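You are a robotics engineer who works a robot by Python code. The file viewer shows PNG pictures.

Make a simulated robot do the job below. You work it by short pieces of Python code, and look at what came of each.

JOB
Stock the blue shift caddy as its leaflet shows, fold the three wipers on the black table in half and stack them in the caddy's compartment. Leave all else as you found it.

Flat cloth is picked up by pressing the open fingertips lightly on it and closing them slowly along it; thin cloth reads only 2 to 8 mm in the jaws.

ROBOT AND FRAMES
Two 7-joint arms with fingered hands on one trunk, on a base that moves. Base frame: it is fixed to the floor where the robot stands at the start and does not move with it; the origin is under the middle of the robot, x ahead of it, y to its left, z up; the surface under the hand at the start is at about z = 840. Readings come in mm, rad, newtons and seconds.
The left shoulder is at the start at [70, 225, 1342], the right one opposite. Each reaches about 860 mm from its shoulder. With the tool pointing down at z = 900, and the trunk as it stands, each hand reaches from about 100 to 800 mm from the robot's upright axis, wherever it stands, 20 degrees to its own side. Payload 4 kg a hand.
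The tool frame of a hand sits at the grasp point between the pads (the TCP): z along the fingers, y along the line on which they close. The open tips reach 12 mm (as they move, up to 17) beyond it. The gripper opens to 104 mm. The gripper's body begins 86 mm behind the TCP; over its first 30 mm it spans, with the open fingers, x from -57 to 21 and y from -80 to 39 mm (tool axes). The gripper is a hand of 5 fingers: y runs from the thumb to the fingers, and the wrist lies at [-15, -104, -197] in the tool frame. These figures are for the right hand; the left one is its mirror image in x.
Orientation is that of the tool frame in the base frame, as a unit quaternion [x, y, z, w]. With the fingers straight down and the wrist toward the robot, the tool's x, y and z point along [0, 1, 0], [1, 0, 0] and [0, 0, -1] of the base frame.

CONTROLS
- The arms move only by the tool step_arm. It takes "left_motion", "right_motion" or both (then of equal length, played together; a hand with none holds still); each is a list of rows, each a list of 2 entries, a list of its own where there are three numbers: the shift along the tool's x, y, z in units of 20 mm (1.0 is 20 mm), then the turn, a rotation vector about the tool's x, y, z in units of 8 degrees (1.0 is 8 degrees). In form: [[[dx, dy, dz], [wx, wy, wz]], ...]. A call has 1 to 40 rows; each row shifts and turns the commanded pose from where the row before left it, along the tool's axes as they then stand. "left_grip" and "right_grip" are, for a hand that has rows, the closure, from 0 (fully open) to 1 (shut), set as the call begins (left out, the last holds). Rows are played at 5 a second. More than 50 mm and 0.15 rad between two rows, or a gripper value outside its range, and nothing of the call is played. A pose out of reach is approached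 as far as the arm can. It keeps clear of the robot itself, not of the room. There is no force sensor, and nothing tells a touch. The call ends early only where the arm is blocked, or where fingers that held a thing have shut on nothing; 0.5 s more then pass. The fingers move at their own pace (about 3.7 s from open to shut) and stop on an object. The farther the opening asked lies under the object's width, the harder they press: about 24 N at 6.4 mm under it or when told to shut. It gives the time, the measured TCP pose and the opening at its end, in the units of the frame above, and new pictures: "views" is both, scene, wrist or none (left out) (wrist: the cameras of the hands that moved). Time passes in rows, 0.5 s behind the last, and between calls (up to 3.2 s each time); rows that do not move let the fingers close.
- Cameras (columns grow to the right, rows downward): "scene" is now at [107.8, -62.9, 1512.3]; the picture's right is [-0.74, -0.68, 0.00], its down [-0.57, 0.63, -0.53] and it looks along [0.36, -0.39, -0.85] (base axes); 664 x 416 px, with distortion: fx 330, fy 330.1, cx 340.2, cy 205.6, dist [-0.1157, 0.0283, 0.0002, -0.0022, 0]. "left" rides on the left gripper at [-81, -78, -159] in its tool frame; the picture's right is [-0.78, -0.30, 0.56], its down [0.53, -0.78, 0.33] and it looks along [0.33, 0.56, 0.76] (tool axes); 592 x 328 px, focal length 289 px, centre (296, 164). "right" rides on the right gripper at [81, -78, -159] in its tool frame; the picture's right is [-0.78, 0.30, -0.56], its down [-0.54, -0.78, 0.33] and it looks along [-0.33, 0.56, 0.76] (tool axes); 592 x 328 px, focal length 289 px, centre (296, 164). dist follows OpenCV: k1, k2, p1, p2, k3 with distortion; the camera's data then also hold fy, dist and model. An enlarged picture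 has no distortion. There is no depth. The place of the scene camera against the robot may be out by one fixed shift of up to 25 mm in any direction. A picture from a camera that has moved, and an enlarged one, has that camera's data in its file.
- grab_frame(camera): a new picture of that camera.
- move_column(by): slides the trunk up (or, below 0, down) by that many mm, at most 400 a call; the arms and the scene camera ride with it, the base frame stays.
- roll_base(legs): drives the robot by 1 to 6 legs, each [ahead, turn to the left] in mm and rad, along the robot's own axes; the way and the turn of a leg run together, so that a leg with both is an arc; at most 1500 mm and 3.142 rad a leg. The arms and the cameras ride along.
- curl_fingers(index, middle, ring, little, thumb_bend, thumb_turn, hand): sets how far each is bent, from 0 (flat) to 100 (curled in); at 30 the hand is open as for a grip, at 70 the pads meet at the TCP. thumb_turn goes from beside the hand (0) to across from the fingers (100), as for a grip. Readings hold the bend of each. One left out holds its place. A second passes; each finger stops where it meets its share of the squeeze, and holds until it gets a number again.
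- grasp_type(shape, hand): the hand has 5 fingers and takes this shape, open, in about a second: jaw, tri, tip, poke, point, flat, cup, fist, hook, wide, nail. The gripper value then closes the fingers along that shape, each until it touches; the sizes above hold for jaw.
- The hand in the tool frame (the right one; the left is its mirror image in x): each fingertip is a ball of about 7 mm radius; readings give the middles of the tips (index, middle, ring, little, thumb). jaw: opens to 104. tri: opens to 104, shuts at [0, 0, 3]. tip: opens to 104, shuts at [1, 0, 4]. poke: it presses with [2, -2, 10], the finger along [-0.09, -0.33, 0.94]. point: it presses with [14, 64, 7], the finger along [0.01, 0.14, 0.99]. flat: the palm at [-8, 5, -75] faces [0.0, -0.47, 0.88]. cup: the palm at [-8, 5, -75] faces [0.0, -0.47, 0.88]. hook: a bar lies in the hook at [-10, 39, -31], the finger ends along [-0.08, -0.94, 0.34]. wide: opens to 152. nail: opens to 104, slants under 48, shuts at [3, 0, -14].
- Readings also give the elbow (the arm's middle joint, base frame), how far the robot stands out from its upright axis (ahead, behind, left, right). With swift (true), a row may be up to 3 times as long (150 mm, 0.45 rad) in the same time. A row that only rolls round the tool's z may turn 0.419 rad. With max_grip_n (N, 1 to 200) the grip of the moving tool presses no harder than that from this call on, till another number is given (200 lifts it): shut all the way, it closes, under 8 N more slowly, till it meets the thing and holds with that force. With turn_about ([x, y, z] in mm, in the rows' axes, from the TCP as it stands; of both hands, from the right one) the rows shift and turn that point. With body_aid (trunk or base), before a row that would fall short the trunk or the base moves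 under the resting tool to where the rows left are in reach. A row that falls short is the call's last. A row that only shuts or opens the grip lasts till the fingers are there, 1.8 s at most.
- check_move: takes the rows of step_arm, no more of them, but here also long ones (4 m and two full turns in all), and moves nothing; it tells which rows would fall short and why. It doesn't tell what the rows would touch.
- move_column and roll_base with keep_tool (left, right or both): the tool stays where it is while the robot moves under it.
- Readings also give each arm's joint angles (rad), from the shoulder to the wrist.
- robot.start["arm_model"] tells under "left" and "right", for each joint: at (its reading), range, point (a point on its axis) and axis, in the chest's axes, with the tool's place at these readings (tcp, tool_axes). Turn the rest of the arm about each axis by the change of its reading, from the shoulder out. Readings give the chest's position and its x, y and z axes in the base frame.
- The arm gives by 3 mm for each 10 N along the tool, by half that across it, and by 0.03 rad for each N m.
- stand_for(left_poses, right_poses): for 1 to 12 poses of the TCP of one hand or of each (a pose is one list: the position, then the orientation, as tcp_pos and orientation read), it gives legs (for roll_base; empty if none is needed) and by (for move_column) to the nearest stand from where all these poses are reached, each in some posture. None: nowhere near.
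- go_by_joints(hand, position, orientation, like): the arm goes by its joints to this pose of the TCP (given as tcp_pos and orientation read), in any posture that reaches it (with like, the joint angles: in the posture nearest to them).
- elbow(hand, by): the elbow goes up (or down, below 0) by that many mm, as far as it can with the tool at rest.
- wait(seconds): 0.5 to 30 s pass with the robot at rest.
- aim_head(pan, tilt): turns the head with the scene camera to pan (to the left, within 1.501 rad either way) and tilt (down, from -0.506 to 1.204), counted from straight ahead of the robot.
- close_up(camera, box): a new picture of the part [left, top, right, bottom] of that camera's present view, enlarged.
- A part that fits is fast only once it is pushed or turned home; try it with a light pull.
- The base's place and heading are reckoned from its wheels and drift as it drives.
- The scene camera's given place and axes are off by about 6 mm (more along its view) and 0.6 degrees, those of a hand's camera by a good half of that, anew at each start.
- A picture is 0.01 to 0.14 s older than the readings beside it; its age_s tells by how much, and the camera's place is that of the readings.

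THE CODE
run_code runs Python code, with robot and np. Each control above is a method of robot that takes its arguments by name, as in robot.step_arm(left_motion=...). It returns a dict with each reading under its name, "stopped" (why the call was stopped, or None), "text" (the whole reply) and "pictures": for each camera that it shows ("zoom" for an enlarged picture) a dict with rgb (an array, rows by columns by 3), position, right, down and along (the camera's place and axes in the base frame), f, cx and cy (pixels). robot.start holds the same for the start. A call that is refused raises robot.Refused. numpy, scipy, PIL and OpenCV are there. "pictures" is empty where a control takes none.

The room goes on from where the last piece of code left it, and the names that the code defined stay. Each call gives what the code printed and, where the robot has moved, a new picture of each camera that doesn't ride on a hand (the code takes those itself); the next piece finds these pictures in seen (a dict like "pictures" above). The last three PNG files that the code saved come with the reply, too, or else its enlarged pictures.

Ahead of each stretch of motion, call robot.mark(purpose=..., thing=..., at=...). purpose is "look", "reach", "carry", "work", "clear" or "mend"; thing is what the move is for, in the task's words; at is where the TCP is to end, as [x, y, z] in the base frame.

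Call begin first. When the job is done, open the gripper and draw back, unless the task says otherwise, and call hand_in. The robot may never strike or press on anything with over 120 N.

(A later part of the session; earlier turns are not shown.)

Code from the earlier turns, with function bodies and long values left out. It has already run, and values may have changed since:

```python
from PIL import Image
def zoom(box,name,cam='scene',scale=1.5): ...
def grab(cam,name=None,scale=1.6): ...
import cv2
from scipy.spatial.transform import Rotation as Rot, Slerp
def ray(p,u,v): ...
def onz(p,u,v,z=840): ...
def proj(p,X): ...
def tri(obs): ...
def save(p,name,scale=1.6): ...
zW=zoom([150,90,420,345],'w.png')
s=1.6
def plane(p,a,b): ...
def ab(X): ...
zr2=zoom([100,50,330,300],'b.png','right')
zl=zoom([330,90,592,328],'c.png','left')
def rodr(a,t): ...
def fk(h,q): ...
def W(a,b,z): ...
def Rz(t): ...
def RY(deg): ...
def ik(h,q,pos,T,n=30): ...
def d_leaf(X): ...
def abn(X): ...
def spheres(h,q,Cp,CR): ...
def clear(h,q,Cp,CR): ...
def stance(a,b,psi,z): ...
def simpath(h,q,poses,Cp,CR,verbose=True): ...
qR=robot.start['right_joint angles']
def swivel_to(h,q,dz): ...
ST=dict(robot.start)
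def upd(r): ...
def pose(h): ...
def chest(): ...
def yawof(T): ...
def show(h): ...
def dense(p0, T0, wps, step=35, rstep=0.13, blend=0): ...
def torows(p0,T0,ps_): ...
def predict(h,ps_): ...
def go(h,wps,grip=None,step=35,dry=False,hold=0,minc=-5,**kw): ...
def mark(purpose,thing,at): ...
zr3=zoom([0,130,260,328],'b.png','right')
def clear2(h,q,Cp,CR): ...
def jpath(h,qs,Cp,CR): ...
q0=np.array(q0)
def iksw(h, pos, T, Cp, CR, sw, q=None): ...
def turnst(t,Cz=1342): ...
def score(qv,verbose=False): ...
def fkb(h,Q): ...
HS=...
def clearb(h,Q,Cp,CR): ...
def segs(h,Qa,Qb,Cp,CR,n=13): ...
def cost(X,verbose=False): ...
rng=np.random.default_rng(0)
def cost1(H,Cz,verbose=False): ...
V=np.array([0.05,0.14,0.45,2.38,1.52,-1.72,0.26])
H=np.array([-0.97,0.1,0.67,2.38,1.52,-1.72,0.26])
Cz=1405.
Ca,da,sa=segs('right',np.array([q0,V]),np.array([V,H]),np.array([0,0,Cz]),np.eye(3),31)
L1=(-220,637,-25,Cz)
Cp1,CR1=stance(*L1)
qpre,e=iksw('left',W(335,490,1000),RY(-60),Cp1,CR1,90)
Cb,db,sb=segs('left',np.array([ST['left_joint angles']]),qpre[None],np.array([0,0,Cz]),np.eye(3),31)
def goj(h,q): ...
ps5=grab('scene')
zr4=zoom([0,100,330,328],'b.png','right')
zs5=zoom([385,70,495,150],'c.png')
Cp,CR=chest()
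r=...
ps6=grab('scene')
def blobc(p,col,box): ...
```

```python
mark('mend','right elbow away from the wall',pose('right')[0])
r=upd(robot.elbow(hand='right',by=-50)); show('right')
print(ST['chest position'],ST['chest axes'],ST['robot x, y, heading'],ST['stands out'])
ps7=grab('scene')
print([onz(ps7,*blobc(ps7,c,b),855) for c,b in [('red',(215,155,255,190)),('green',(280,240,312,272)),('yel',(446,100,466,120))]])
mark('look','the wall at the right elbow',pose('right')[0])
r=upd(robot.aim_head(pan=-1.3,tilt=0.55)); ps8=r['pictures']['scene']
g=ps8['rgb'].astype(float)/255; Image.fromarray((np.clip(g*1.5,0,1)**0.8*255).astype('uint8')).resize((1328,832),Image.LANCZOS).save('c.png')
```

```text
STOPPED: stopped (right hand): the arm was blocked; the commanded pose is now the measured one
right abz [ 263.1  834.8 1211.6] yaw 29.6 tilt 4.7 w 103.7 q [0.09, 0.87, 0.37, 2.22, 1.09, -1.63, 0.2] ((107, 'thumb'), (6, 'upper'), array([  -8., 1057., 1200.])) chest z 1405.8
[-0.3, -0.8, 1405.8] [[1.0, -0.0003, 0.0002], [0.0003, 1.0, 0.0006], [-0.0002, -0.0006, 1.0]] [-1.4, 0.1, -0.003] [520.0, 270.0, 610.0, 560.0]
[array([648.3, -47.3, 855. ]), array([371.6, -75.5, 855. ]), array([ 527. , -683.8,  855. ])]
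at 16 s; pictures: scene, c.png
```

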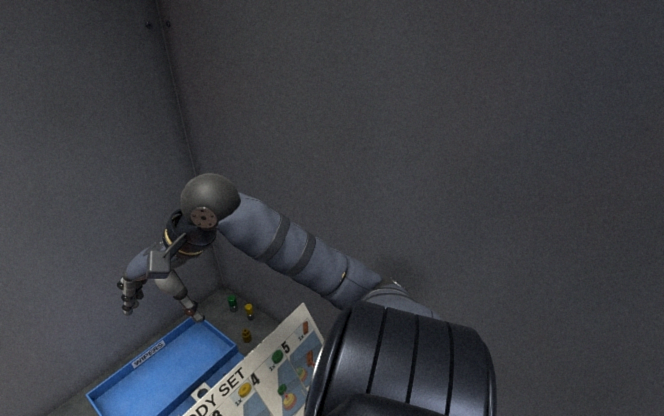

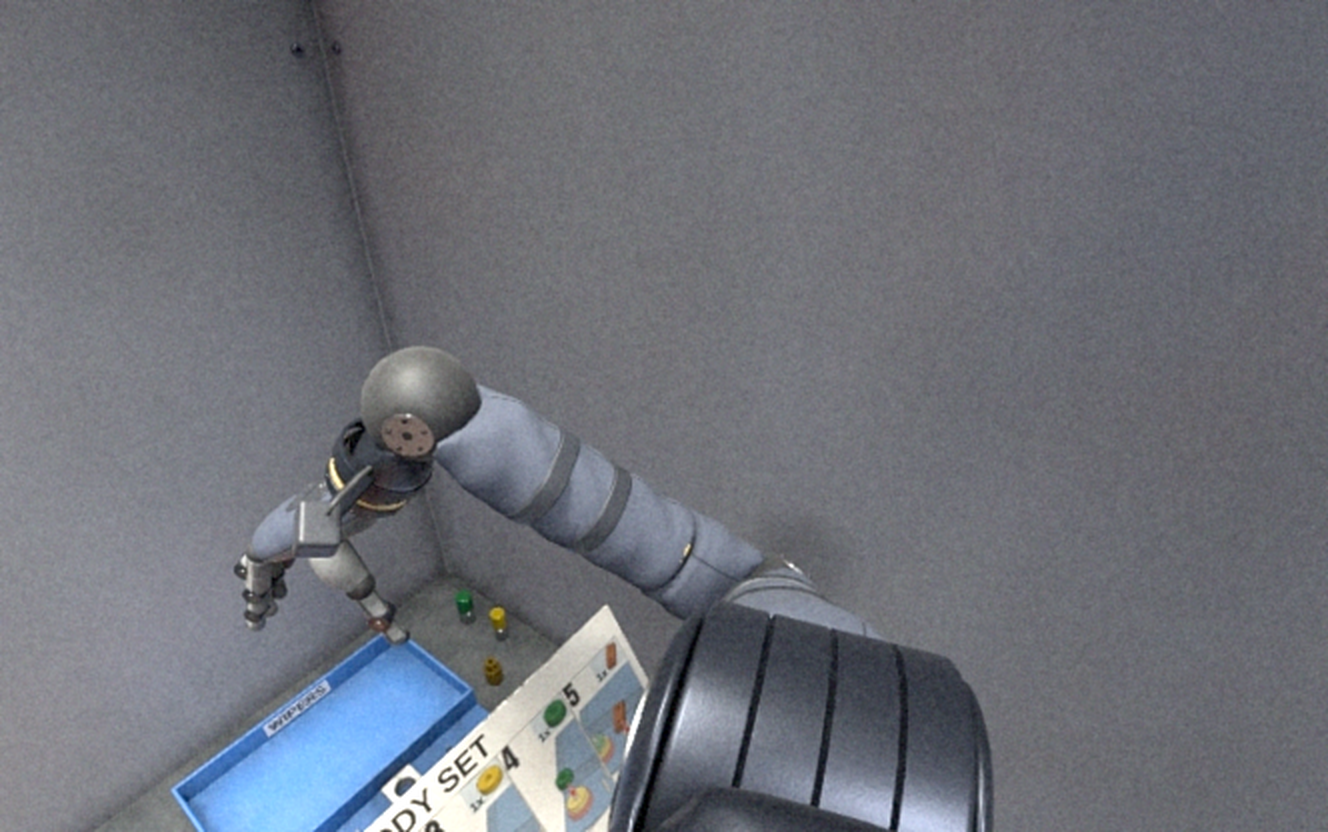

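```python
WALLB=1130
q0=np.array(ST['right_joint angles']); print(q0)
def camfore(h,Q):
    tcp,T,P=fkb(h,Q); sx=1 if h=='right' else -1
    out=[]
    for c in ([86,-86,-170],[0,-60,-70],[0,-62,3]):
        X=tcp+T@(np.array(c)*[sx,1,1]); u=P[:,5]-P[:,3]; t=np.clip(((X-P[:,3])*u).sum(1)/(u*u).sum(1),0,0.8)
        out.append(np.linalg.norm(X-P[:,3]-t[:,None]*u,axis=1))
    return np.stack(out,1)
print(camfore('right',np.array([qR,[-0.12,0.49,0.63,2.29,0.76,-1.71,-0.08],[0.106,0.888,0.407,2.197,0.963,-1.726,0.264],V,q0])))
lo3=np.array([-0.95,0.25,-2.0,0.3,-2.4,-1.4,-2.4]); hi3=np.array([2.5,2.0,2.0,2.27,2.4,1.4,2.4])
def cost2(X,Cz,verbose=False):
    V,H=X[:,:7],X[:,7:]; Cc=np.array([0,0,Cz])
    Ca,da,sa=segs('right',np.tile(q0,(len(X),1)),V,Cc,np.eye(3),15); Cb,db,sb=segs('right',V,H,Cc,np.eye(3),15)
    Ca[:,:,1]+=60*(1-np.linspace(0,1,15))**3
    Cs=[clearb('right',H,*st)[0][:,None] for st in (stance(-200,745,-60,1432),stance(-200,745,-72,1432),turnst(1,Cz),turnst(.5,Cz))]
    C=np.concatenate([Ca,Cb]+Cs,1)
    cf=np.minimum(camfore('right',V)[:,0],camfore('right',H)[:,0])
    if verbose: print(Ca.min(1),da,sa,Cb.min(1),db,sb,np.array(Cs).min((0,1,2)),cf,fk('right',V[0])[0],fk('right',H[0])[0])
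    return -np.minimum(C.min((1,2)),45)+np.maximum(0,da-170)+np.maximum(0,db-170)+np.maximum(0,sa-35)+np.maximum(0,sb-35)+2*(np.abs(V-q0).sum(1)+np.abs(H-V).sum(1))+np.maximum(0,115-cf)
sols=[]
for Cz in (1405.,1440.):
  for m0 in (np.r_[[0.05,0.25,0.45,2.27,1.5,-1.4,0.26],[-0.9,0.25,0.6,2.27,1.5,-1.4,0.2]],np.r_[[-0.6,0.3,0.3,2.27,1.5,-1.2,0.26],[-0.6,0.3,0.0,1.2,0.5,-0.6,0.2]]):
    mu=m0.copy(); cov=np.eye(14)*0.3**2
    for it in range(40):
        X=np.clip(rng.multivariate_normal(mu,cov,200),np.tile(lo3,2),np.tile(hi3,2)); c=cost2(X,Cz); E=X[np.argsort(c)[:25]]
        cov=0.6*cov+0.4*((E-mu).T@(E-mu)/25); mu=E.mean(0)
    print(Cz,np.round(mu,2).tolist(),cost2(mu[None],Cz,True)); sols.append(mu)
```

```text
[ 0.1  0.9  0.4  2.2  1.1 -1.6  0.2]
[[125.5 135.8 192.3]
 [114.1 124.6 176.7]
 [130.7 125.8 177.7]
 [129.5 123.9 174.5]
 [128.9 130.6 185.3]]
[[ 46.3  56.1 184.6 128.9]] [41.7] [22.6] [[ 45.9  99.5 184.6  46.6]] [16.5] [0.] [ 66.   45.6 203.6  46.6] [133.9] [ 389.7  -57.9 -158.6] [ 235.5   -0.5 -293.5]
1405.0 [0.08, 0.34, -0.0, 2.27, 1.47, -1.22, 0.2, -0.6, 0.26, -0.16, 2.26, 1.48, -1.01, 0.2] [-39.3]
[[ 71.8  47.9 200.1 127.7]] [33.6] [2.7] [[ 46.   64.  200.1  45.7]] [24.9] [0.] [157.   45.6 260.7  46.1] [121.5] [ 375.  -182.1 -116.7] [ 179.2 -185.3 -223. ]
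1405.0 [0.02, 0.45, 0.43, 2.21, 1.86, -1.39, 0.08, -0.95, 0.25, 0.44, 2.16, 2.36, -1.38, -0.02] [-38.]
[[ 67.2  57.9 214.1 112.6]] [36.9] [31.9] [[ 46.3 100.3 201.9  48.2]] [16.2] [0.] [ 66.4  46.5 201.9  48.2] [133.] [ 402.7  -65.4 -200.3] [ 237.5   -7.2 -332. ]
1440.0 [0.08, 0.28, 0.01, 2.25, 1.29, -1.34, 0.21, -0.6, 0.26, -0.15, 2.25, 1.31, -1.02, 0.22] [-39.6]
[[ 85.6  46.1 260.8 105.9]] [63.6] [28.2] [[ 45.8  62.9 113.9  46. ]] [44.5] [0.] [145.6  46.  140.4  57.4] [120.4] [ 278.  -170.8 -136.7] [ 124.8 -197.7 -416.8]
1440.0 [-0.35, 0.34, 0.44, 2.23, 2.23, -1.39, 0.02, -0.95, 0.26, 0.43, 2.15, 1.44, -1.37, -0.04] [-36.5]
at 16 s; pictures: none, as the robot has not moved
```

```python
mark('mend','right elbow away from the wall',pose('right')[0])
r=upd(robot.elbow(hand='right',by=-35)); show('right')
print(ST['chest position'],ST['chest axes'],ST['robot x, y, heading'],ST['stands out'])
print(r['text'][-300:])
```

```text
right abz [ 263.9  833.5 1211.3] yaw 29.6 tilt 4.8 w 103.7 q [0.17, 0.71, 0.4, 2.22, 1.0, -1.78, 0.11] ((96, 'upper'), (44, 'upper'), array([   3., 1014., 1168.])) chest z 1406.0
[0.8, 0.8, 1406.0] [[1.0, 0.0, -0.0006], [0.0, 1.0, -0.0006], [0.0006, 0.0006, 1.0]] [-1.4, 0.1, -0.003] [520.0, 270.0, 610.0, 520.0]
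bow: [130.0, -446.0, 1168.0]
trunk travel left (down, up): [-901.0, 39.0]
robot x, y, heading: [-1.4, 0.1, -0.003]
stands out: [520.0, 270.0, 610.0, 520.0]
chest position: [0.8, 0.8, 1406.0]
chest axes: [[1.0, 0.0, -0.0006], [0.0, 1.0, -0.0006], [0.0006, 0.0006, 1.0]]
head pan, tilt: [-1.302, 0.548]
at 17 s; pictures: scene
```

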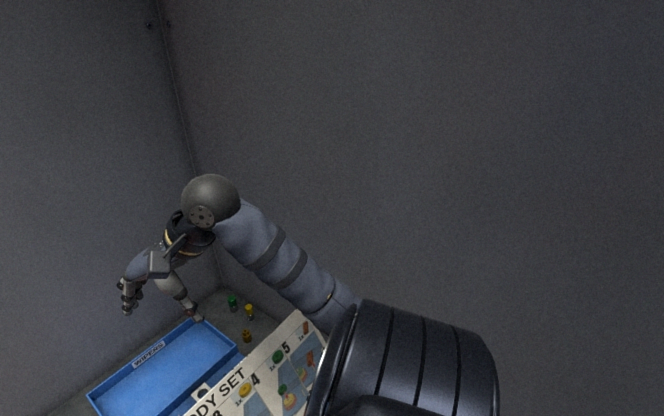

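```python
np.set_printoptions(precision=2)
qa=np.array([0.11,0.89,0.40,2.2,0.96,-1.72,0.26]); qb=np.array([0.08,0.873,0.37,2.225,1.089,-1.618,0.202])
tb,Tb,_,_=fk('right',qb)
def fit(Vv):
    o=[]
    for t in np.linspace(0,0.6,61):
        tt,TT,P,_=fk('right',qa+t*(Vv-qa)); o.append((np.linalg.norm(tt-tb)+200*Rot.from_matrix(TT.T@Tb).magnitude(),t,np.linalg.norm(tt-tb),np.degrees(Rot.from_matrix(TT.T@Tb).magnitude())))
    return np.array(min(o))
print('plan',fit(V))
for dz in (20,50,90,130,170,220):
    Vv=swivel_to('right',V,dz); print(dz,Vv,fit(Vv),(qb-qa)/(Vv-qa))
np.set_printoptions(precision=1)
```

```text
plan [34.46  0.14  9.3   7.21]
20 [-0.05  0.38  0.35  2.38  1.61 -1.45  0.26] [28.18  0.14  7.67  5.88] [  0.18   0.03   0.62   0.14   0.2    0.37 -35.54]
50 [-0.13  0.57  0.29  2.38  1.68 -1.24  0.25] [22.    0.15  6.03  4.58] [0.13 0.05 0.27 0.14 0.18 0.21 3.96]
90 [-0.19  0.76  0.23  2.38  1.77 -1.03  0.21] [14.77  0.15  3.69  3.17] [0.1  0.13 0.18 0.14 0.16 0.15 1.16]
130 [-0.24  0.93  0.19  2.38  1.85 -0.85  0.16] [8.1  0.15 1.76 1.81] [ 0.08 -0.45  0.14  0.14  0.14  0.12  0.57]
170 [-0.29  1.07  0.16  2.38  1.96 -0.71  0.08] [2.67 0.15 1.1  0.45] [ 0.07 -0.09  0.12  0.14  0.13  0.1   0.33]
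220 [-0.35  1.24  0.13  2.38  2.13 -0.55 -0.06] [6.03 0.14 1.81 1.21] [ 0.06 -0.05  0.11  0.14  0.11  0.09  0.18]
at 17 s; pictures: none, as the robot has not moved
```

```python
q0=np.array(ST['right_joint angles'])
V1=np.array([0.05,0.5,-0.3,2.25,1.25,-1.05,0.2]); H1=np.array([-0.6,0.5,-0.3,2.25,1.4,-0.8,0.2])
Cp,CR=chest()
Ca,da,sa=segs('right',np.array([q0,V1]),np.array([V1,H1]),Cp,CR,21); print(Ca.min(1),fk('right',V1)[0],fk('right',H1)[0],fk('right',H1)[2][[3,5]])
print([clearb('right',H1[None],*st)[0][0] for st in (stance(-200,745,-60,1432),stance(-200,745,-72,1432),turnst(1,1405),turnst(.5,1405))])
def jposes(h,qa,qb,step=35):
    Cp,CR=chest(); ta,Ta,_,_=fk(h,qa); tb,Tb,_,_=fk(h,qb)
    n=int(np.ceil(max(np.linalg.norm(tb-ta)/step,Rot.from_matrix(Ta.T@Tb).magnitude()/0.11)))
    Q=[qa+(qb-qa)*i/n for i in range(1,n+1)]
    return [(Cp+CR@fk(h,q)[0],CR@fk(h,q)[1]) for q in Q],Q
def swiv(h,q):
    _,_,P,_=fk(h,q); sx=1 if h=='left' else -1; u=P[5]-P[1]; u/=np.linalg.norm(u); dn=np.array([0,0,-1.]); dn-=u*(dn@u); dn/=np.linalg.norm(dn); out=np.cross(u,dn)*sx; e=P[3]-P[1]
    return round(np.degrees(np.arctan2(e@out,e@dn)))
wp,Q=jposes('right',q0,V1); print(len(wp),[swiv('right',q) for q in [q0]+Q])
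mark('clear','the wall and leaflet: right arm drawn in',wp[-1][0])
go('right',wp[:3],step=45); print('swivel',swiv('right',ST['right_joint angles']),np.round(Q[2],2).tolist())
```

```text
[[ 17.3  43.8 201.8 135.2]
 [ 34.4  38.3 157.1  23.1]] [ 372.   -23.7 -247.4] [ 211.5  -10.3 -343.3] [[ -79.5 -377.8 -252. ]
 [ 189.1 -226.1 -288.8]]
[array([161.1,  57.5, 199.4,  23.1]), array([206.1,  84.6, 224.3,  23.1]), array([ 85. , 111.6, 156.2,  23.1]), array([ 66.4,  47. , 156.2,  23.1])]
10 [32, 33, 34, 35, 35, 36, 36, 35, 35, 34, 33]
predict right 3 rows; leaflet (64, 'thumb') wall (58, 'upper') err 0 elbow [  -8.  969. 1133.] [0.16, 0.54, 0.24, 2.23, 1.02, -1.66, 0.08]
right abz [ 238.2  734.5 1175.4] yaw 40.1 tilt 15.0 w 103.7 q [0.14, 0.61, 0.21, 2.23, 1.05, -1.6, 0.11] ((63, 'thumb'), (70, 'upper'), array([  -9.,  988., 1143.])) chest z 1406.3
swivel 32 [0.14, 0.65, 0.19, 2.23, 1.07, -1.56, 0.14]
at 18 s; pictures: scene
```

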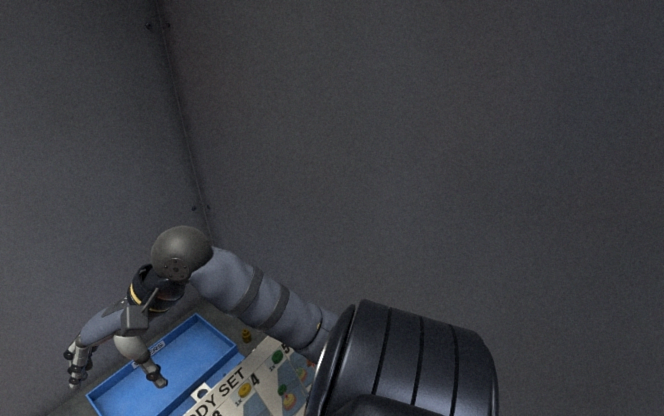

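```python
q0=np.array(ST['right_joint angles']); Cp,CR=chest()
def swivb(h,Q):
    _,_,P=fkb(h,Q); sx=1 if h=='left' else -1; u=P[:,5]-P[:,1]; u/=np.linalg.norm(u,axis=1,keepdims=True)
    dn=np.array([0,0,-1.])+u*u[:,2:3]; dn/=np.linalg.norm(dn,axis=1,keepdims=True); out=np.cross(u,dn)*sx; e=P[:,3]-P[:,1]
    return np.degrees(np.arctan2((e*out).sum(1),(e*dn).sum(1)))
lo4=np.array([-0.85,0.42,-1.5,0.3,-2.3,-1.4,-2.0]); hi4=np.array([2.5,2.0,2.0,2.27,2.3,1.4,2.0])
def cost3(H,verbose=False):
    Ca,da,sa=segs('right',np.tile(q0,(len(H),1)),H,Cp,CR,15)
    Cs=[clearb('right',H,*st)[0][:,None] for st in (stance(-200,735,-58,1432),stance(-200,735,-72,1432),turnst(1,1405),turnst(.5,1405))]
    C=np.concatenate([Ca]+Cs,1)
    tcp,T,P=fkb('right',H); X=tcp[:,None]+np.einsum('nij,kj->nki',T,HS[:,:3]); ymax=(X[...,1]+HS[:,3]).max(1)
    sw=swivb('right',H); cf=camfore('right',H)[:,0]
    if verbose: print(Ca.min(1),da,np.array(Cs).min((0,1,2)),cf,tcp,P[0,[3,5]],ymax,sw)
    return -np.minimum(C.min((1,2)),50)+2*(np.abs(H-q0).sum(1))+np.maximum(0,120-cf)+0.15*np.maximum(0,ymax+60)+np.maximum(0,np.abs(sw-33)-4)
sols=[]
for m0 in ([-0.7,0.45,0.2,2.2,2.0,-1.3,0.0],[-0.5,0.45,0,2.2,1.2,-0.9,0.2],[-0.5,0.45,0,2.2,0.8,0.5,0.2]):
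    mu=np.array(m0); cov=np.eye(7)*0.3**2
    for it in range(35):
        X=np.clip(rng.multivariate_normal(mu,cov,200),lo4,hi4); c=cost3(X); E=X[np.argsort(c)[:25]]
        cov=0.6*cov+0.4*((E-mu).T@(E-mu)/25); mu=E.mean(0)
    print(np.round(mu,2).tolist(),cost3(mu[None],True)); sols.append(mu)
```

```text
[[ 23.8  55.6 216.9  84.9]] [56.3] [ 83.9  23.9 246.   84.9] [126.1] [[ 276.2  -67.6 -175.5]] [[ -81.1 -358.  -262.2]
 [ 214.3 -261.6 -268.3]] [-32.9] [36.3]
[-0.59, 0.42, -0.09, 2.27, 2.3, -0.81, -0.13] [-12.7]
[[ 23.7  55.4 217.   84.8]] [56.1] [ 83.6  24.1 245.8  84.8] [125.8] [[ 276.1  -67.5 -176.2]] [[ -81.3 -358.1 -261.9]
 [ 214.  -261.7 -268.5]] [-33.1] [36.4]
[-0.59, 0.42, -0.09, 2.27, 2.3, -0.81, -0.14] [-12.6]
[[ 41.4  59.8 216.7  42.1]] [124.1] [130.5  41.8 249.8  42.1] [130.9] [[303.8 -87.9 -72.8]] [[  -7.4 -379.4 -281.7]
 [ 238.  -190.  -260.8]] [-62.6] [29.1]
[-0.33, 0.52, -0.48, 2.25, 0.14, 1.06, -0.01] [-31.5]
at 18 s; pictures: none, as the robot has not moved
```

```python
qP=sols[0].copy(); qP[5]=-0.85
wp,Q=jposes('right',q0,qP,step=38); n=len(wp); print(n)
wp=[(p+[0,0,30*np.sin(np.pi*(i+1)/n)],T) for i,(p,T) in enumerate(wp)]
mark('clear','the wall and leaflet: right arm drawn in',wp[-1][0])
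k=n//2
r=go('right',wp[:k],step=48,minc=15); sw=swiv('right',ST['right_joint angles']); print('swivel',sw,np.round(Q[k-1],2).tolist())
if not r.get('stopped') and sw<45:
    r=go('right',wp[k:],step=48,minc=15); print('swivel',swiv('right',ST['right_joint angles']),np.round(qP,2).tolist())
qn=np.array(ST['right_joint angles'])
print([clearb('right',qn[None],*stance(-267+47*t,637,19.3-44.3*t,1405))[0][0] for t in (0,.25,.5,.75,1)])
```

```text
16
predict right 8 rows; leaflet (43, 'thumb') wall (78, 'upper') err 0 elbow [-119.  917. 1088.] [-0.13, 0.26, 0.21, 2.31, 1.57, -1.53, 0.12]
right abz [  65.2  623.9 1196.4] yaw 52.1 tilt 59.5 w 103.7 q [-0.13, 0.25, 0.22, 2.31, 1.56, -1.54, 0.12] ((63, 'fing'), (144, 'upper'), array([-119.,  914., 1087.])) chest z 1405.6
swivel 18 [-0.22, 0.51, 0.06, 2.25, 1.68, -1.22, -0.01]
predict right 8 rows; leaflet (67, 'fore') wall (154, 'upper') err 0 elbow [-287.  837. 1117.] [-0.55, -0.14, 0.22, 2.27, 1.9, -1.37, 0.21]
right abz [   6.6  611.6 1232.2] yaw 32.4 tilt 110.8 w 103.7 q [-0.6, 0.22, 0.02, 2.27, 2.12, -1.02, 0.03] ((88, 'fore'), (109, 'upper'), array([-258.,  949., 1128.])) chest z 1405.4
swivel 23 [-0.59, 0.42, -0.09, 2.27, 2.3, -0.85, -0.13]
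[array([ 87.6, 109.4, 239.8,  76.1]), array([ 85.5, 113.4, 242.2,  76.1]), array([ 86. , 128.9, 245.3,  76.1]), array([ 96.9, 136.7, 254.8,  76.1]), array([117.9, 114.5, 272.5,  76.1])]
at 22 s; pictures: scene
```

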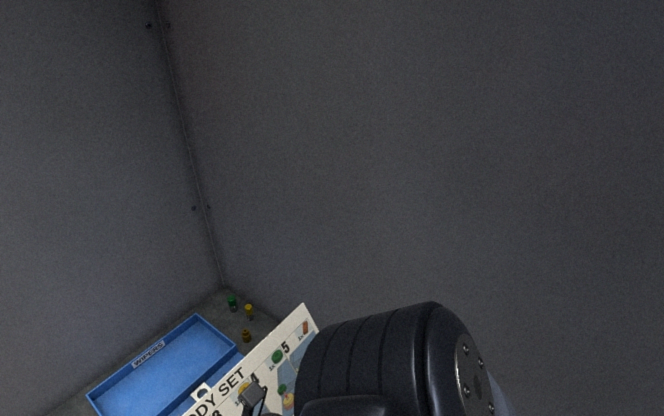

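```python
mark('reach','the red disc',W(335,490,1000))
r=upd(robot.roll_base(legs=[[48,-0.773]])); print(ST['robot x, y, heading'],ST['chest position']); show('left')
r=upd(robot.aim_head(pan=0.2,tilt=0.9)); ps9=r['pictures']['scene']
pl3=grab('left','a.png'); pr4=grab('right','b.png')
```

```text
[41.4, -17.8, -0.785] [43.6, -17.3, 1405.4]
left abz [336.9 495.9 999.6] yaw -60.4 tilt 0.0 w 103.7 q [-0.03, 1.25, -0.38, 1.84, 1.35, -0.66, -0.35] ((148, 'cam'), (187, 'fing'), array([  87.,  192., 1294.])) chest z 1405.4
at 27 s; pictures: scene, a.png, b.png
```

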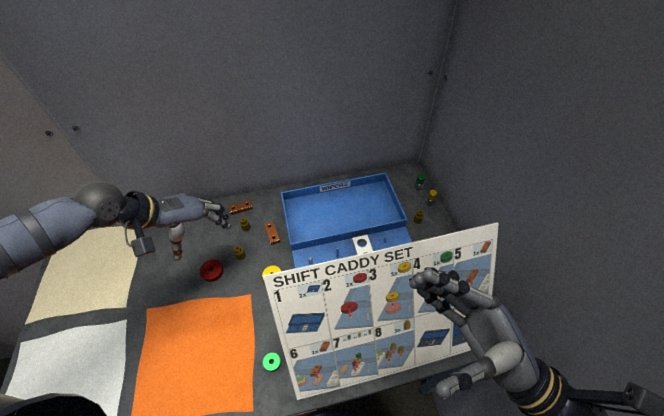

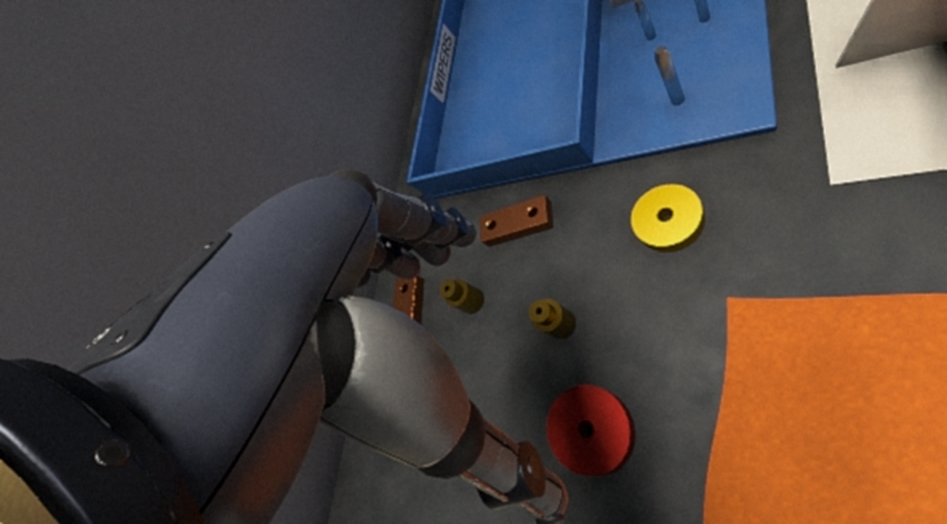

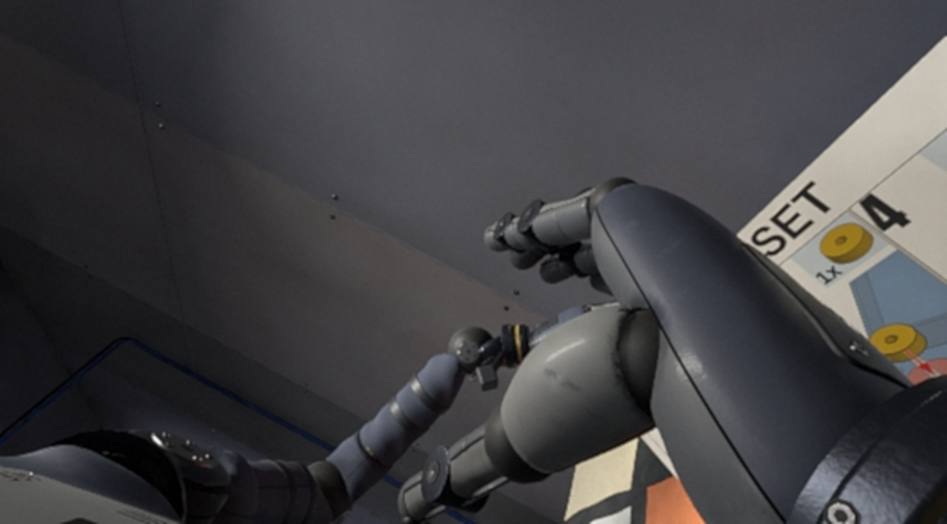

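```python
VIEWS={}
def zc(cam,uv,half=30):
    W_,H_=(664,416) if cam=='scene' else (592,328)
    hw=max(half*W_/H_,W_/12); hh=hw*H_/W_
    u=np.clip(uv[0],hw,W_-hw); v=np.clip(uv[1],hh,H_-hh)
    r=robot.close_up(camera=cam,box=[float(u-hw),float(v-hh),float(u+hw),float(v+hh)])
    return r['pictures']['zoom']
def sheet(ims,name,cols=2,gain=1.0):
    h,w=ims[0].shape[:2]; rows=(len(ims)+cols-1)//cols; S=np.zeros((rows*h,cols*w,3),'uint8')
    for i,im in enumerate(ims): S[i//cols*h:i//cols*h+im.shape[0],i%cols*w:i%cols*w+im.shape[1]]=np.clip(im.astype(float)*gain,0,255)[:h,:w]
    Image.fromarray(S).save(name)
Z3=[zc('left',(u/s,v/s)) for u,v in [(588,430),(666,215),(515,220),(505,305),(665,60),(800,140)]]
sheet([z['rgb'] for z in Z3],'a.png',gain=1.4)
print({k:v for k,v in Z3[0].items() if k!='rgb'})
Z9=[zc('scene',uv) for uv in [(235,262),(255,222),(340,250),(420,200)]]
sheet([z['rgb'] for z in Z9],'b.png',gain=1.5)
```

```text
{'position': array([ 522.1,   -5.3, 1159.2]), 'right': array([-0.8,  0.2, -0.6]), 'down': array([ 0.4,  0.9, -0.3]), 'along': array([ 0.4, -0.5, -0.8]), 'f': 1580.9, 'cx': -94.9, 'cy': -408.9, 'age_s': 0.098}
at 27 s; pictures: a.png, b.png
```

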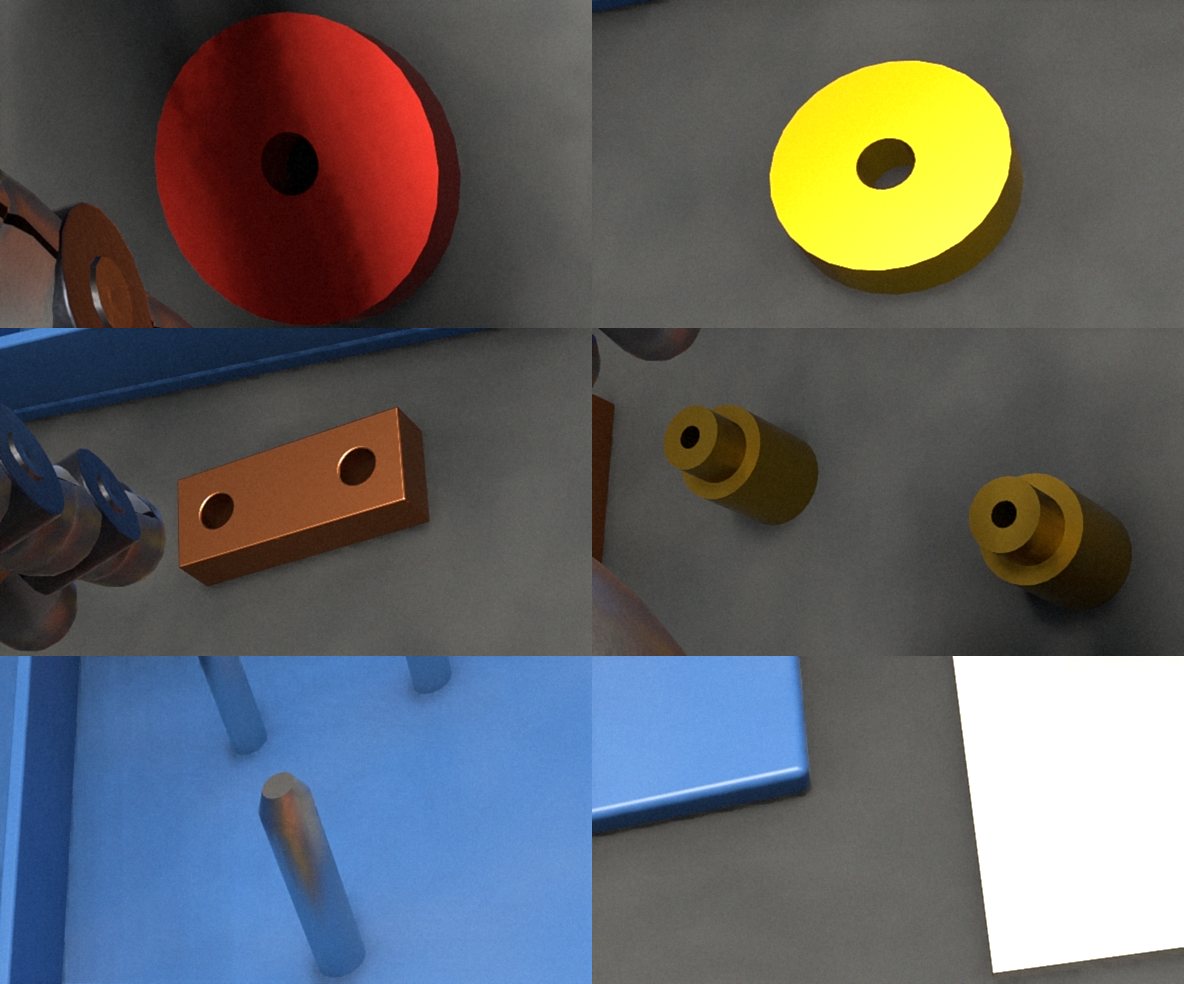

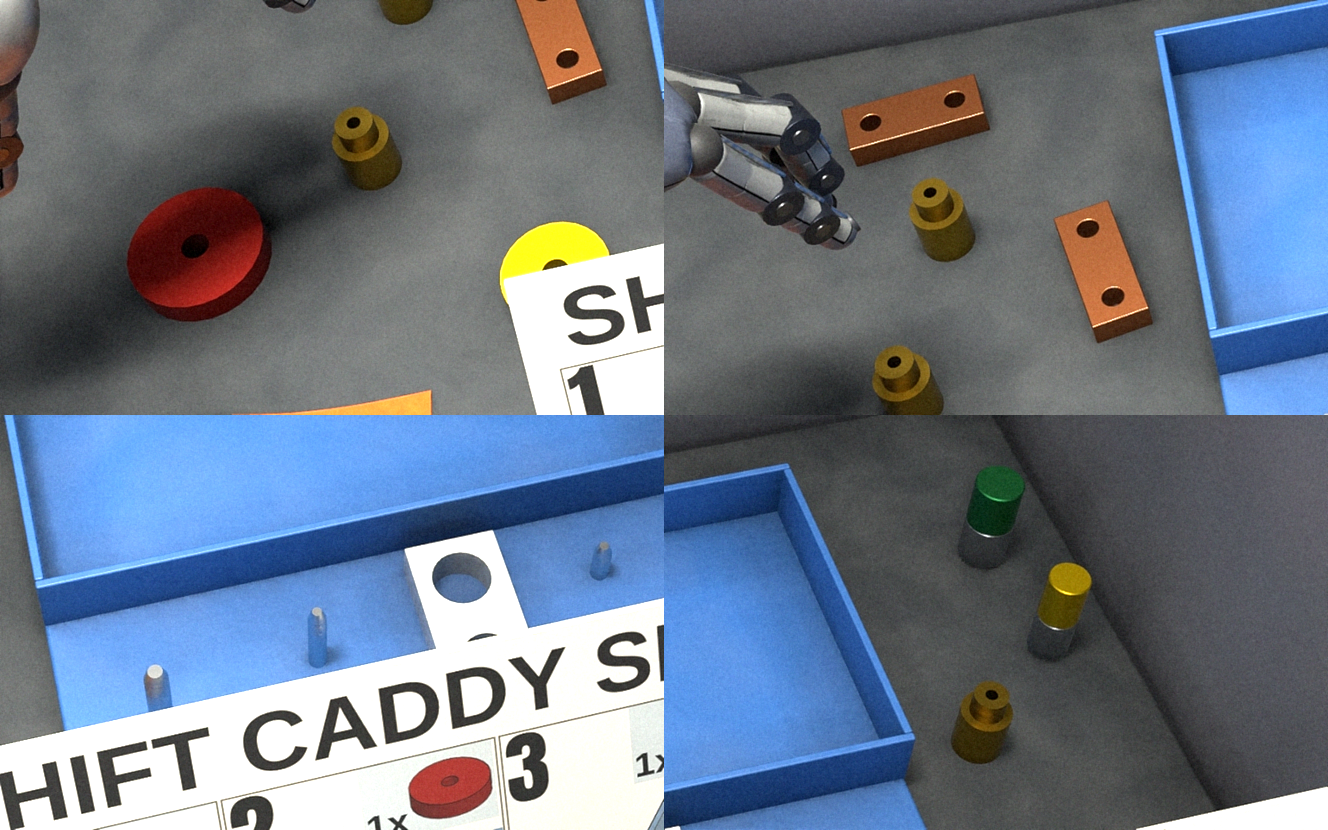

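```python
from scipy.optimize import least_squares
from scipy.ndimage import map_coordinates, gaussian_filter
OBS=[]   # (pic, cam, stand, name, u, v, sigma px)
def add(p,cam,stand,d,sig=1.5,sc=1.0):
    for n,(u,v) in d.items(): OBS.append((p,cam,stand,n,u/sc,v/sc,sig))
add(Z3[0],'left',1,dict(red=(289.5,163.5))); add(Z3[1],'left',1,dict(yel=(294,164)))
add(Z3[2],'left',1,dict(bar2f=(217,183),bar2n=(356,138))); add(Z3[3],'left',1,dict(bush1=(98,109),bush2=(411,186)))
add(Z3[4],'left',1,dict(peg1=(278,130))); add(Z3[5],'left',1,dict(lfbase=(401,316)))
add(pl3,'left',1,dict(cBL=(408,180),cML=(580,145),o2=(727,297)),0.8,1.6)
add(Z9[0],'scene',1,dict(red=(195,245.5),bush2=(353,123),bar2n=(567,58.5),o2=(431,390)))
add(Z9[1],'scene',1,dict(bar1l=(206.5,122),bar1r=(291,99),bush1=(266,192.5),bar2f=(423,228),bar2n=(449,296),cBL=(492,32)))
add(Z9[2],'scene',1,dict(peg1=(155,257),pegf=(317,196),holeG=(462,163),bpf=(604,130),cML=(36,171)))
add(Z9[3],'scene',1,dict(plugG=(335,69),plugY=(406,164),bush3=(328,280),cBR=(124,50),cMR=(250,325)))
# earlier stand
add(zl,'left',0,dict(red=(414,307.5),yel=(646,362),bar2f=(610.5,148),bar2n=(635.5,198),bush1=(505,134),bush2=(495,250),bar1l=(463,81),bar1r=(510,63),peg1=(877,361),cBL=(651,6),cML=(727,249)),1.3,1.5)
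add(zr2,'right',0,dict(peg1=(281,78),pegf=(381,167),pegn=(330,199),holeG=(452,244),holeY=(410,278),holeR=(372,311),bpf=(510,313),bpn=(447,379),bpr=(521,393),cML=(320,14),cMR=(602,351)),1.3,1.5)
add(zr3,'right',0,dict(peg1=(279,57),pegf=(400,144),pegn=(336,190),holeG=(486,221.5),holeY=(436,267),holeR=(387,311),bpf=(555,298),bpn=(476,383),bpr=(568,393),cBR=(798,167),cMR=(667,337)),1.3,1.5)
add(zr4,'right',0,dict(yel=(146,60.5),peg1=(236,149),pegf=(330,213),pegn=(280,250),holeG=(400,273),holeY=(358.5,309),holeR=(320,343),bpf=(453,332),bpn=(389,399),bpr=(462,406),cBR=(654,224),cMR=(543,363),cML=(279,70),bar2n=(293,17),lfbase=(11,151)),1.3,1.5)
add(zs5,'scene',0,dict(plugG=(512,175),plugY=(591,297),bush3=(482,439),cBR=(242,146),cMR=(382,483)),2,1.5)
add(zW,'scene',0,dict(red=(757,267),yel=(875,359),green=(770,525),bar2f=(927,260),bar2n=(922,289),bush1=(879,212),bush2=(837,258),bar1l=(869,178),bar1r=(903,187),o2=(805,368)),1.3,1.5)
add(ps9,'scene',1,dict(green=(271.3,361.3)),0.7)
SOL={}
def camR(p): 
    M=np.array([p['right'],p['down'],p['along']],float).T; U,_,Vt=np.linalg.svd(M); return U@Vt
def vkey(p,cam): return (cam,)+tuple(np.round(np.r_[p['position']/2,np.array(p['along'])*200]).astype(int))
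def corr(p,cam,stand,S,dv=None):
    R=camR(p); c=S['cam'][cam]; pos=np.array(p['position'],float)+R@c[:3]; R=R@Rot.from_rotvec(c[3:]/1000).as_matrix()
    if dv is not None: pos=pos+dv[:3]; R=Rot.from_rotvec(dv[3:]/1000).as_matrix()@R
    t=S['stand'].get(stand,np.zeros(3)); Q=Rz(t[2]/1000)
    return Q@pos+[t[0],t[1],0],Q@R
def normuv(p,u,v):
    o,d=ray(p,u,v); c=np.linalg.solve(np.array([p['right'],p['down'],p['along']],float).T,d); return c[:2]/c[2]
REF=1; TIES=[]
def ba(verbose=True):
    names=sorted({o[3] for o in OBS}); cams=['left','right','scene']; stands=sorted({o[2] for o in OBS}-{REF}); views=sorted({vkey(o[0],o[1]) for o in OBS})
    X0=[]
    for n in names:
        ob=[(o[0],o[4],o[5]) for o in OBS if o[3]==n]
        X0.append(SOL['P'][n] if n in SOL.get('P',{}) else onz(*ob[0],870))
    x0=np.r_[np.ravel(X0),np.zeros(18+3*len(stands)+6*len(views))]; N=3*len(names)
    nu=np.array([normuv(o[0],o[4],o[5]) for o in OBS]); sg=np.array([o[6]/o[0]['f'] for o in OBS])
    iv=np.array([views.index(vkey(o[0],o[1])) for o in OBS]); ip=np.array([names.index(o[3]) for o in OBS]); ic=np.array([cams.index(o[1]) for o in OBS]); ist=np.array([([REF]+stands).index(o[2]) for o in OBS])
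    RN=np.array([camR(o[0]) for o in OBS]); PN=np.array([o[0]['position'] for o in OBS],float)
    def unpack(x): return x[:N].reshape(-1,3),x[N:N+18].reshape(3,6),np.vstack([np.zeros(3),x[N+18:N+18+3*len(stands)].reshape(-1,3)]),x[N+18+3*len(stands):].reshape(-1,6)
    def f(x,raw=False):
        P,C,Sd,Vw=unpack(x)
        pos=PN+np.einsum('nij,nj->ni',RN,C[ic,:3])+Vw[iv,:3]; R=Rot.from_rotvec(Vw[iv,3:]/1000).as_matrix()@RN@Rot.from_rotvec(C[ic,3:]/1000).as_matrix()
        Q=Rot.from_rotvec(np.outer(Sd[ist,2]/1000,[0,0,1])).as_matrix(); pos=np.einsum('nij,nj->ni',Q,pos); pos[:,:2]+=Sd[ist,:2]; R=Q@R
        c=np.einsum('nji,nj->ni',R,P[ip]-pos); r=(c[:,:2]/c[:,2:]-nu)/sg[:,None]
        if raw: return r
        vs=np.array([[0.4]*3+[0.7]*3 if v[0]!='scene' else [1.5]*3+[1.5]*3 for v in views])
        ties=[(P[names.index(a),2]-P[names.index(b),2])/0.2 for a,b in TIES if a in names and b in names]
        return np.r_[r.ravel(),(C/np.array([[3,3,4,6,6,6],[3,3,4,6,6,6],[12,12,12,10,10,10]])).ravel(),(Sd[1:]/[10,10,15]).ravel(),(Vw/vs).ravel(),ties,(P[:,2]-870)/200]
    r=least_squares(f,x0,loss='soft_l1',f_scale=2.0); P,C,Sd,Vw=unpack(r.x)
    cov=np.linalg.inv(r.jac.T@r.jac); sd=np.sqrt(np.diag(cov))
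    SOL.update(P=dict(zip(names,P)),cam=dict(zip(cams,C)),stand=dict(zip([REF]+stands,Sd)),sd=dict(zip(names,sd[:N].reshape(-1,3))))
    e=np.linalg.norm(f(r.x,True),axis=1); print('rms',e.std(),np.sqrt((e**2).mean()),[(OBS[i][1],OBS[i][2],OBS[i][3],round(e[i],1)) for i in np.argsort(-e)[:5]])
    print('cam',SOL['cam'],'sd left',sd[N:N+6],'stand',SOL['stand'])
    if verbose:
        for n in names: print(n,ab(SOL['P'][n]),SOL['sd'][n])
TIES+=[('bar2f','bar2n'),('bar1l','bar1r'),('bar1l','bar2n'),('bush1','bush2'),('bush3','bush2'),('holeG','holeY'),('holeR','holeY'),('pegf','pegn'),('bpf','bpn'),('bpf','bpr'),('cBL','cML'),('cBL','cBR'),('cBL','cMR')]
ba()
```

```text
rms 0.30763720211258944 0.46194947696361677 [('left', 1, 'cML', np.float64(2.2)), ('left', 1, 'cBL', np.float64(1.5)), ('scene', 0, 'bush2', np.float64(1.1)), ('right', 0, 'cBR', np.float64(1.0)), ('scene', 0, 'cMR', np.float64(0.9))]
cam {'left': array([-2. ,  1.2, -0.4, -1.2, -0. , -0.6]), 'right': array([-0.4,  1.1, -0.6, -5.7, -2.4, -2.5]), 'scene': array([ 7.5,  6.6, -0.2, -3.9,  1.4,  3.6])} sd left [2.3 2.2 2.6 4.3 4.1 3.8] stand {1: array([0., 0., 0.]), 0: array([-2.4,  1.4,  7.6])}
bar1l [530.2 536.1 853.3] [2.5 2.2 3.3]
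bar1r [534.3 576.1 853.3] [2.5 2.2 3.3]
bar2f [442.8 629.3 853.3] [2.3 2.2 3.3]
bar2n [403.4 635.9 853.3] [2.2 2.1 3.3]
bpf [321.6 915.6 869.4] [3.1 3.1 4.7]
bpn [257.1 915.7 869.4] [2.8 3.  4.7]
bpr [288.7 960.4 869.4] [3.  3.3 4.7]
bush1 [462.3 565.  877.4] [2.3 2.1 3.3]
bush2 [377.2 544.3 877.4] [2.2 2.  3.3]
bush3 [ 368.9 1029.4  877.4] [3.  3.7 3.4]
cBL [530.5 677.1 878.1] [2.6 2.3 3.2]
cBR [529.5 986.3 878.1] [3.1 3.3 3.2]
cML [356.1 675.  878.1] [2.3 2.2 3.2]
cMR [354.2 985.5 878.1] [2.8 3.2 3.2]
green [ 97.1 589.2 852.7] [ 5.1  2.6 14.4]
holeG [323.  852.3 866.4] [3.  2.8 4.4]
holeR [251.1 852.3 866.4] [2.7 2.7 4.4]
holeY [284.3 852.1 866.4] [2.8 2.7 4.4]
lfbase [206.1 629.1 842.1] [2.4 2.3 3.5]
o2 [264.5 560.6 841.3] [2.2 2.1 3.6]
peg1 [290.2 715.  903.3] [2.3 2.2 2.9]
pegf [309.9 785.4 887.9] [2.8 2.4 3.9]
pegn [269.8 785.2 887.9] [2.7 2.5 3.9]
plugG [ 480.9 1077.9  890.1] [10.4 13.7 16.2]
plugY [ 420.9 1090.1  883. ] [ 8.6 13.  15.7]
red [348.2 470.6 853.4] [2.3 1.9 4.1]
yel [298.6 617.7 853. ] [2.2 2.2 3.3]
at 27 s; pictures: none, as the robot has not moved
```

```python
def cray(p,cam,stand,u,v):
    pos,R=corr(p,cam,stand,SOL); n=normuv(p,u,v); d=R@np.r_[n,1]; return pos,d/np.linalg.norm(d)
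def conz(p,cam,stand,u,v,z):
    o,d=cray(p,cam,stand,u,v); return o+d*(z-o[2])/d[2]
def cproj(p,cam,stand,X):
    pos,R=corr(p,cam,stand,SOL); q=dict(p); q.update(position=pos,right=R[:,0],down=R[:,1],along=R[:,2]); return proj(q,X)
def circfit(p,cam,stand,c,r,srch=8,n=48,arc=None,draw=None):
    # fits a level circle at height c[2] to the edges in the picture
    c=np.array(c,float); im=gaussian_filter(p['rgb'].astype(float),(0.8,0.8,0)); im=np.log(im+25)
    th=np.linspace(0,2*np.pi,n,endpoint=False)
    for it,sr in enumerate((srch,max(3,srch/2),2.5)):
        pts=cproj(p,cam,stand,c+r*np.c_[np.cos(th),np.sin(th),0*th]); tn=np.roll(pts,-1,0)-np.roll(pts,1,0); nn=np.c_[tn[:,1],-tn[:,0]]; nn/=np.linalg.norm(nn,axis=1,keepdims=True)
        ss=np.arange(-sr,sr+.01,0.25); S=pts[:,None]+ss[None,:,None]*nn[:,None]
        val=np.stack([map_coordinates(im[...,k],[S[...,1]-0.5,S[...,0]-0.5],order=1,mode='nearest') for k in range(3)],-1)
        g=np.linalg.norm(np.gradient(val,axis=1),axis=2); j=g.argmax(1); E=S[np.arange(n),j]; w=g.max(1)
        ok=(E[:,0]>1)&(E[:,1]>1)&(E[:,0]<im.shape[1]-1)&(E[:,1]<im.shape[0]-1)&(w>0.2*np.median(w))
        Xs=np.array([conz(p,cam,stand,u,v,c[2]) for u,v in E[ok]])[:,:2]
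        rs=least_squares(lambda x:np.linalg.norm(Xs-x[:2],axis=1)-x[2],np.r_[c[:2],r],loss='cauchy',f_scale=0.15)
        c[:2]=rs.x[:2]; r=rs.x[2]
    if draw is not None:
        for u,v in cproj(p,cam,stand,c+r*np.c_[np.cos(th),np.sin(th),0*th]): cv2.circle(draw,(int(u),int(v)),1,(0,255,255),-1)
    return c,r,np.median(np.abs(rs.fun))
P=SOL['P']
for n,p,rs in [('red',Z3[0],(5.5,28)),('yel',Z3[1],(5.5,24)),('bar2f',Z3[2],(4.5,)),('bar2n',Z3[2],(4.5,)),('bush2',Z3[3],(2.4,7.5)),('peg1',Z3[4],(2.8,))]:
    for r_ in rs:
        c,r2,e=circfit(p,'left',1,P[n],r_,srch=12 if r_>20 else 6); print(n,'d=%.2f'%(2*r2),c-P[n],'e %.2f'%e)
def zof(p,cam,stand,u,v,X):
    o,d=cray(p,cam,stand,u,v); t=((X-o)[:2]@d[:2])/(d[:2]@d[:2]); return o+t*d
c1=conz(Z3[2],'left',1,405,171,853.3); print('bar bottom',zof(Z3[2],'left',1,429,193,c1),c1)
cs=[conz(Z3[2],'left',1,u,v,853.3) for u,v in [(178,152),(398,79),(405,171),(180,239)]]; print('bar sides',[np.linalg.norm(cs[i]-cs[i-1]) for i in range(4)])
print('peg foot',zof(Z3[4],'left',1,341,303,P['peg1']),P['peg1'], 'peg d',np.linalg.norm(conz(Z3[4],'left',1,317,308,846)-conz(Z3[4],'left',1,365,297,846)))
mark('reach','the red disc',P['red'])
r=upd(robot.grasp_type(shape='tri',hand='left')); print(ST['left_fingertips'],ST['left_bend'],ST['left_gripper_width'])
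```

```text
red d=11.34 [0. 0. 0.] e 0.04
red d=56.18 [-0.1 -0.1  0. ] e 0.06
yel d=11.18 [ 0.  -0.1  0. ] e 0.01
yel d=46.40 [ 0.  -0.1  0. ] e 0.05
bar2f d=9.70 [-0.2  0.1  0. ] e 0.07
bar2n d=9.77 [-0.3  0.3  0. ] e 0.06
bush2 d=5.53 [-0.2  0.1  0. ] e 0.01
bush2 d=16.05 [-0.3  0.1  0. ] e 0.06
peg1 d=5.93 [-0.  -0.1  0. ] e 0.05
bar bottom [ 623.5 -205.5  839.9] [ 623.5 -205.5  853.3]
bar sides [np.float64(25.648539216865355), np.float64(63.84051152264597), np.float64(25.408523384635057), np.float64(63.510220754878056)]
peg foot [ 500.4 -257.5  847.1] [ 500.3 -257.5  903.3] peg d 10.00191712798012
[[-8.4, 58.3, 3.1], [9.2, 58.9, 4.3], [25.1, -5.8, -51.2], [37.1, -9.2, -57.1], [-0.2, -58.7, 1.7]] [31.0, 30.0, 92.0, 93.0, 30.0, 97.0] 102.0
at 28 s; pictures: scene
```

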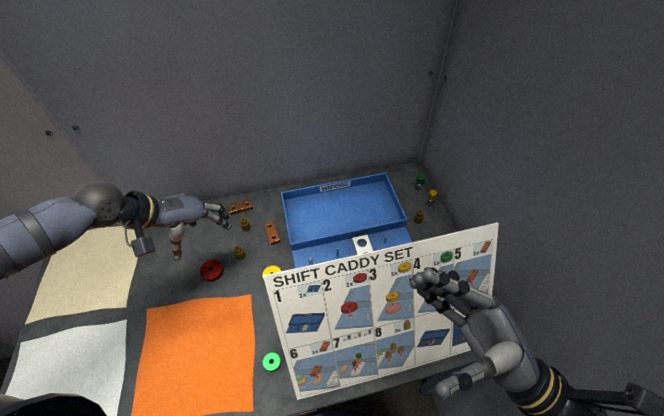

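```python
c=SOL['P']['red']
mark('reach','the red disc',[c[0],c[1],858])
go('left',[([c[0],c[1],905],RY(-105))],grip=0.25)
print(ST['left_fingertips'],ST['left_bend'])
pl4=grab('left','a.png')
STAND=1
def look(names,cam='left',half=27,out='b.png',gain=1.3,cols=3,pic=None):
    pic=pic or grab(cam); Zs={}; ims=[]
    H_,W_=pic['rgb'].shape[:2]
    for n in names:
        X=SOL['P'][n] if isinstance(n,str) else n[1]; n=n if isinstance(n,str) else n[0]
        uv=cproj(pic,cam,STAND,X)[0]
        if not(2<uv[0]<W_-2 and 2<uv[1]<H_-2): print(n,'out of view',uv); continue
        z=zc(cam,uv,half); Zs[n]=z; im=np.ascontiguousarray(np.clip(z['rgb'].astype(float)*gain,0,255).astype('uint8')); u,v=cproj(z,cam,STAND,X)[0]
        cv2.drawMarker(im,(int(u),int(v)),(0,255,0),cv2.MARKER_CROSS,7,1); cv2.putText(im,'%s %.0f,%.0f'%(n,u,v),(5,20),0,0.6,(255,255,255),1); ims.append(im)
    if ims and out: sheet(ims,out,cols=min(cols,len(ims)))
    return Zs
Zs=look(['red','yel','bush2','bar2n','bar2f','peg1','pegn','pegf','lfbase','green','o2'],pic=pl4)
```

```text
predict left 7 rows; leaflet (161, 'cam') wall (155, 'fore') err 0 elbow [ 120.  267. 1214.] [0.3, 0.93, -0.53, 1.2, 1.72, -1.2, -1.64]
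left abz [348.1 470.3 904.6] yaw -105.1 tilt 0.4 w 76.8 q [0.29, 0.92, -0.51, 1.21, 1.7, -1.2, -1.64] ((236, 'palm'), (157, 'fore'), array([ 118.,  267., 1212.])) chest z 1405.4
[[-9.1, 45.8, 4.0], [8.8, 45.6, 3.7], [25.4, -7.1, -56.0], [36.2, -8.1, -62.5], [0.1, -46.8, 1.8]] [40.0, 40.0, 95.0, 96.0, 41.0, 98.0]
green out of view [457.  -61.5]
at 30 s; pictures: scene, a.png, b.png
```

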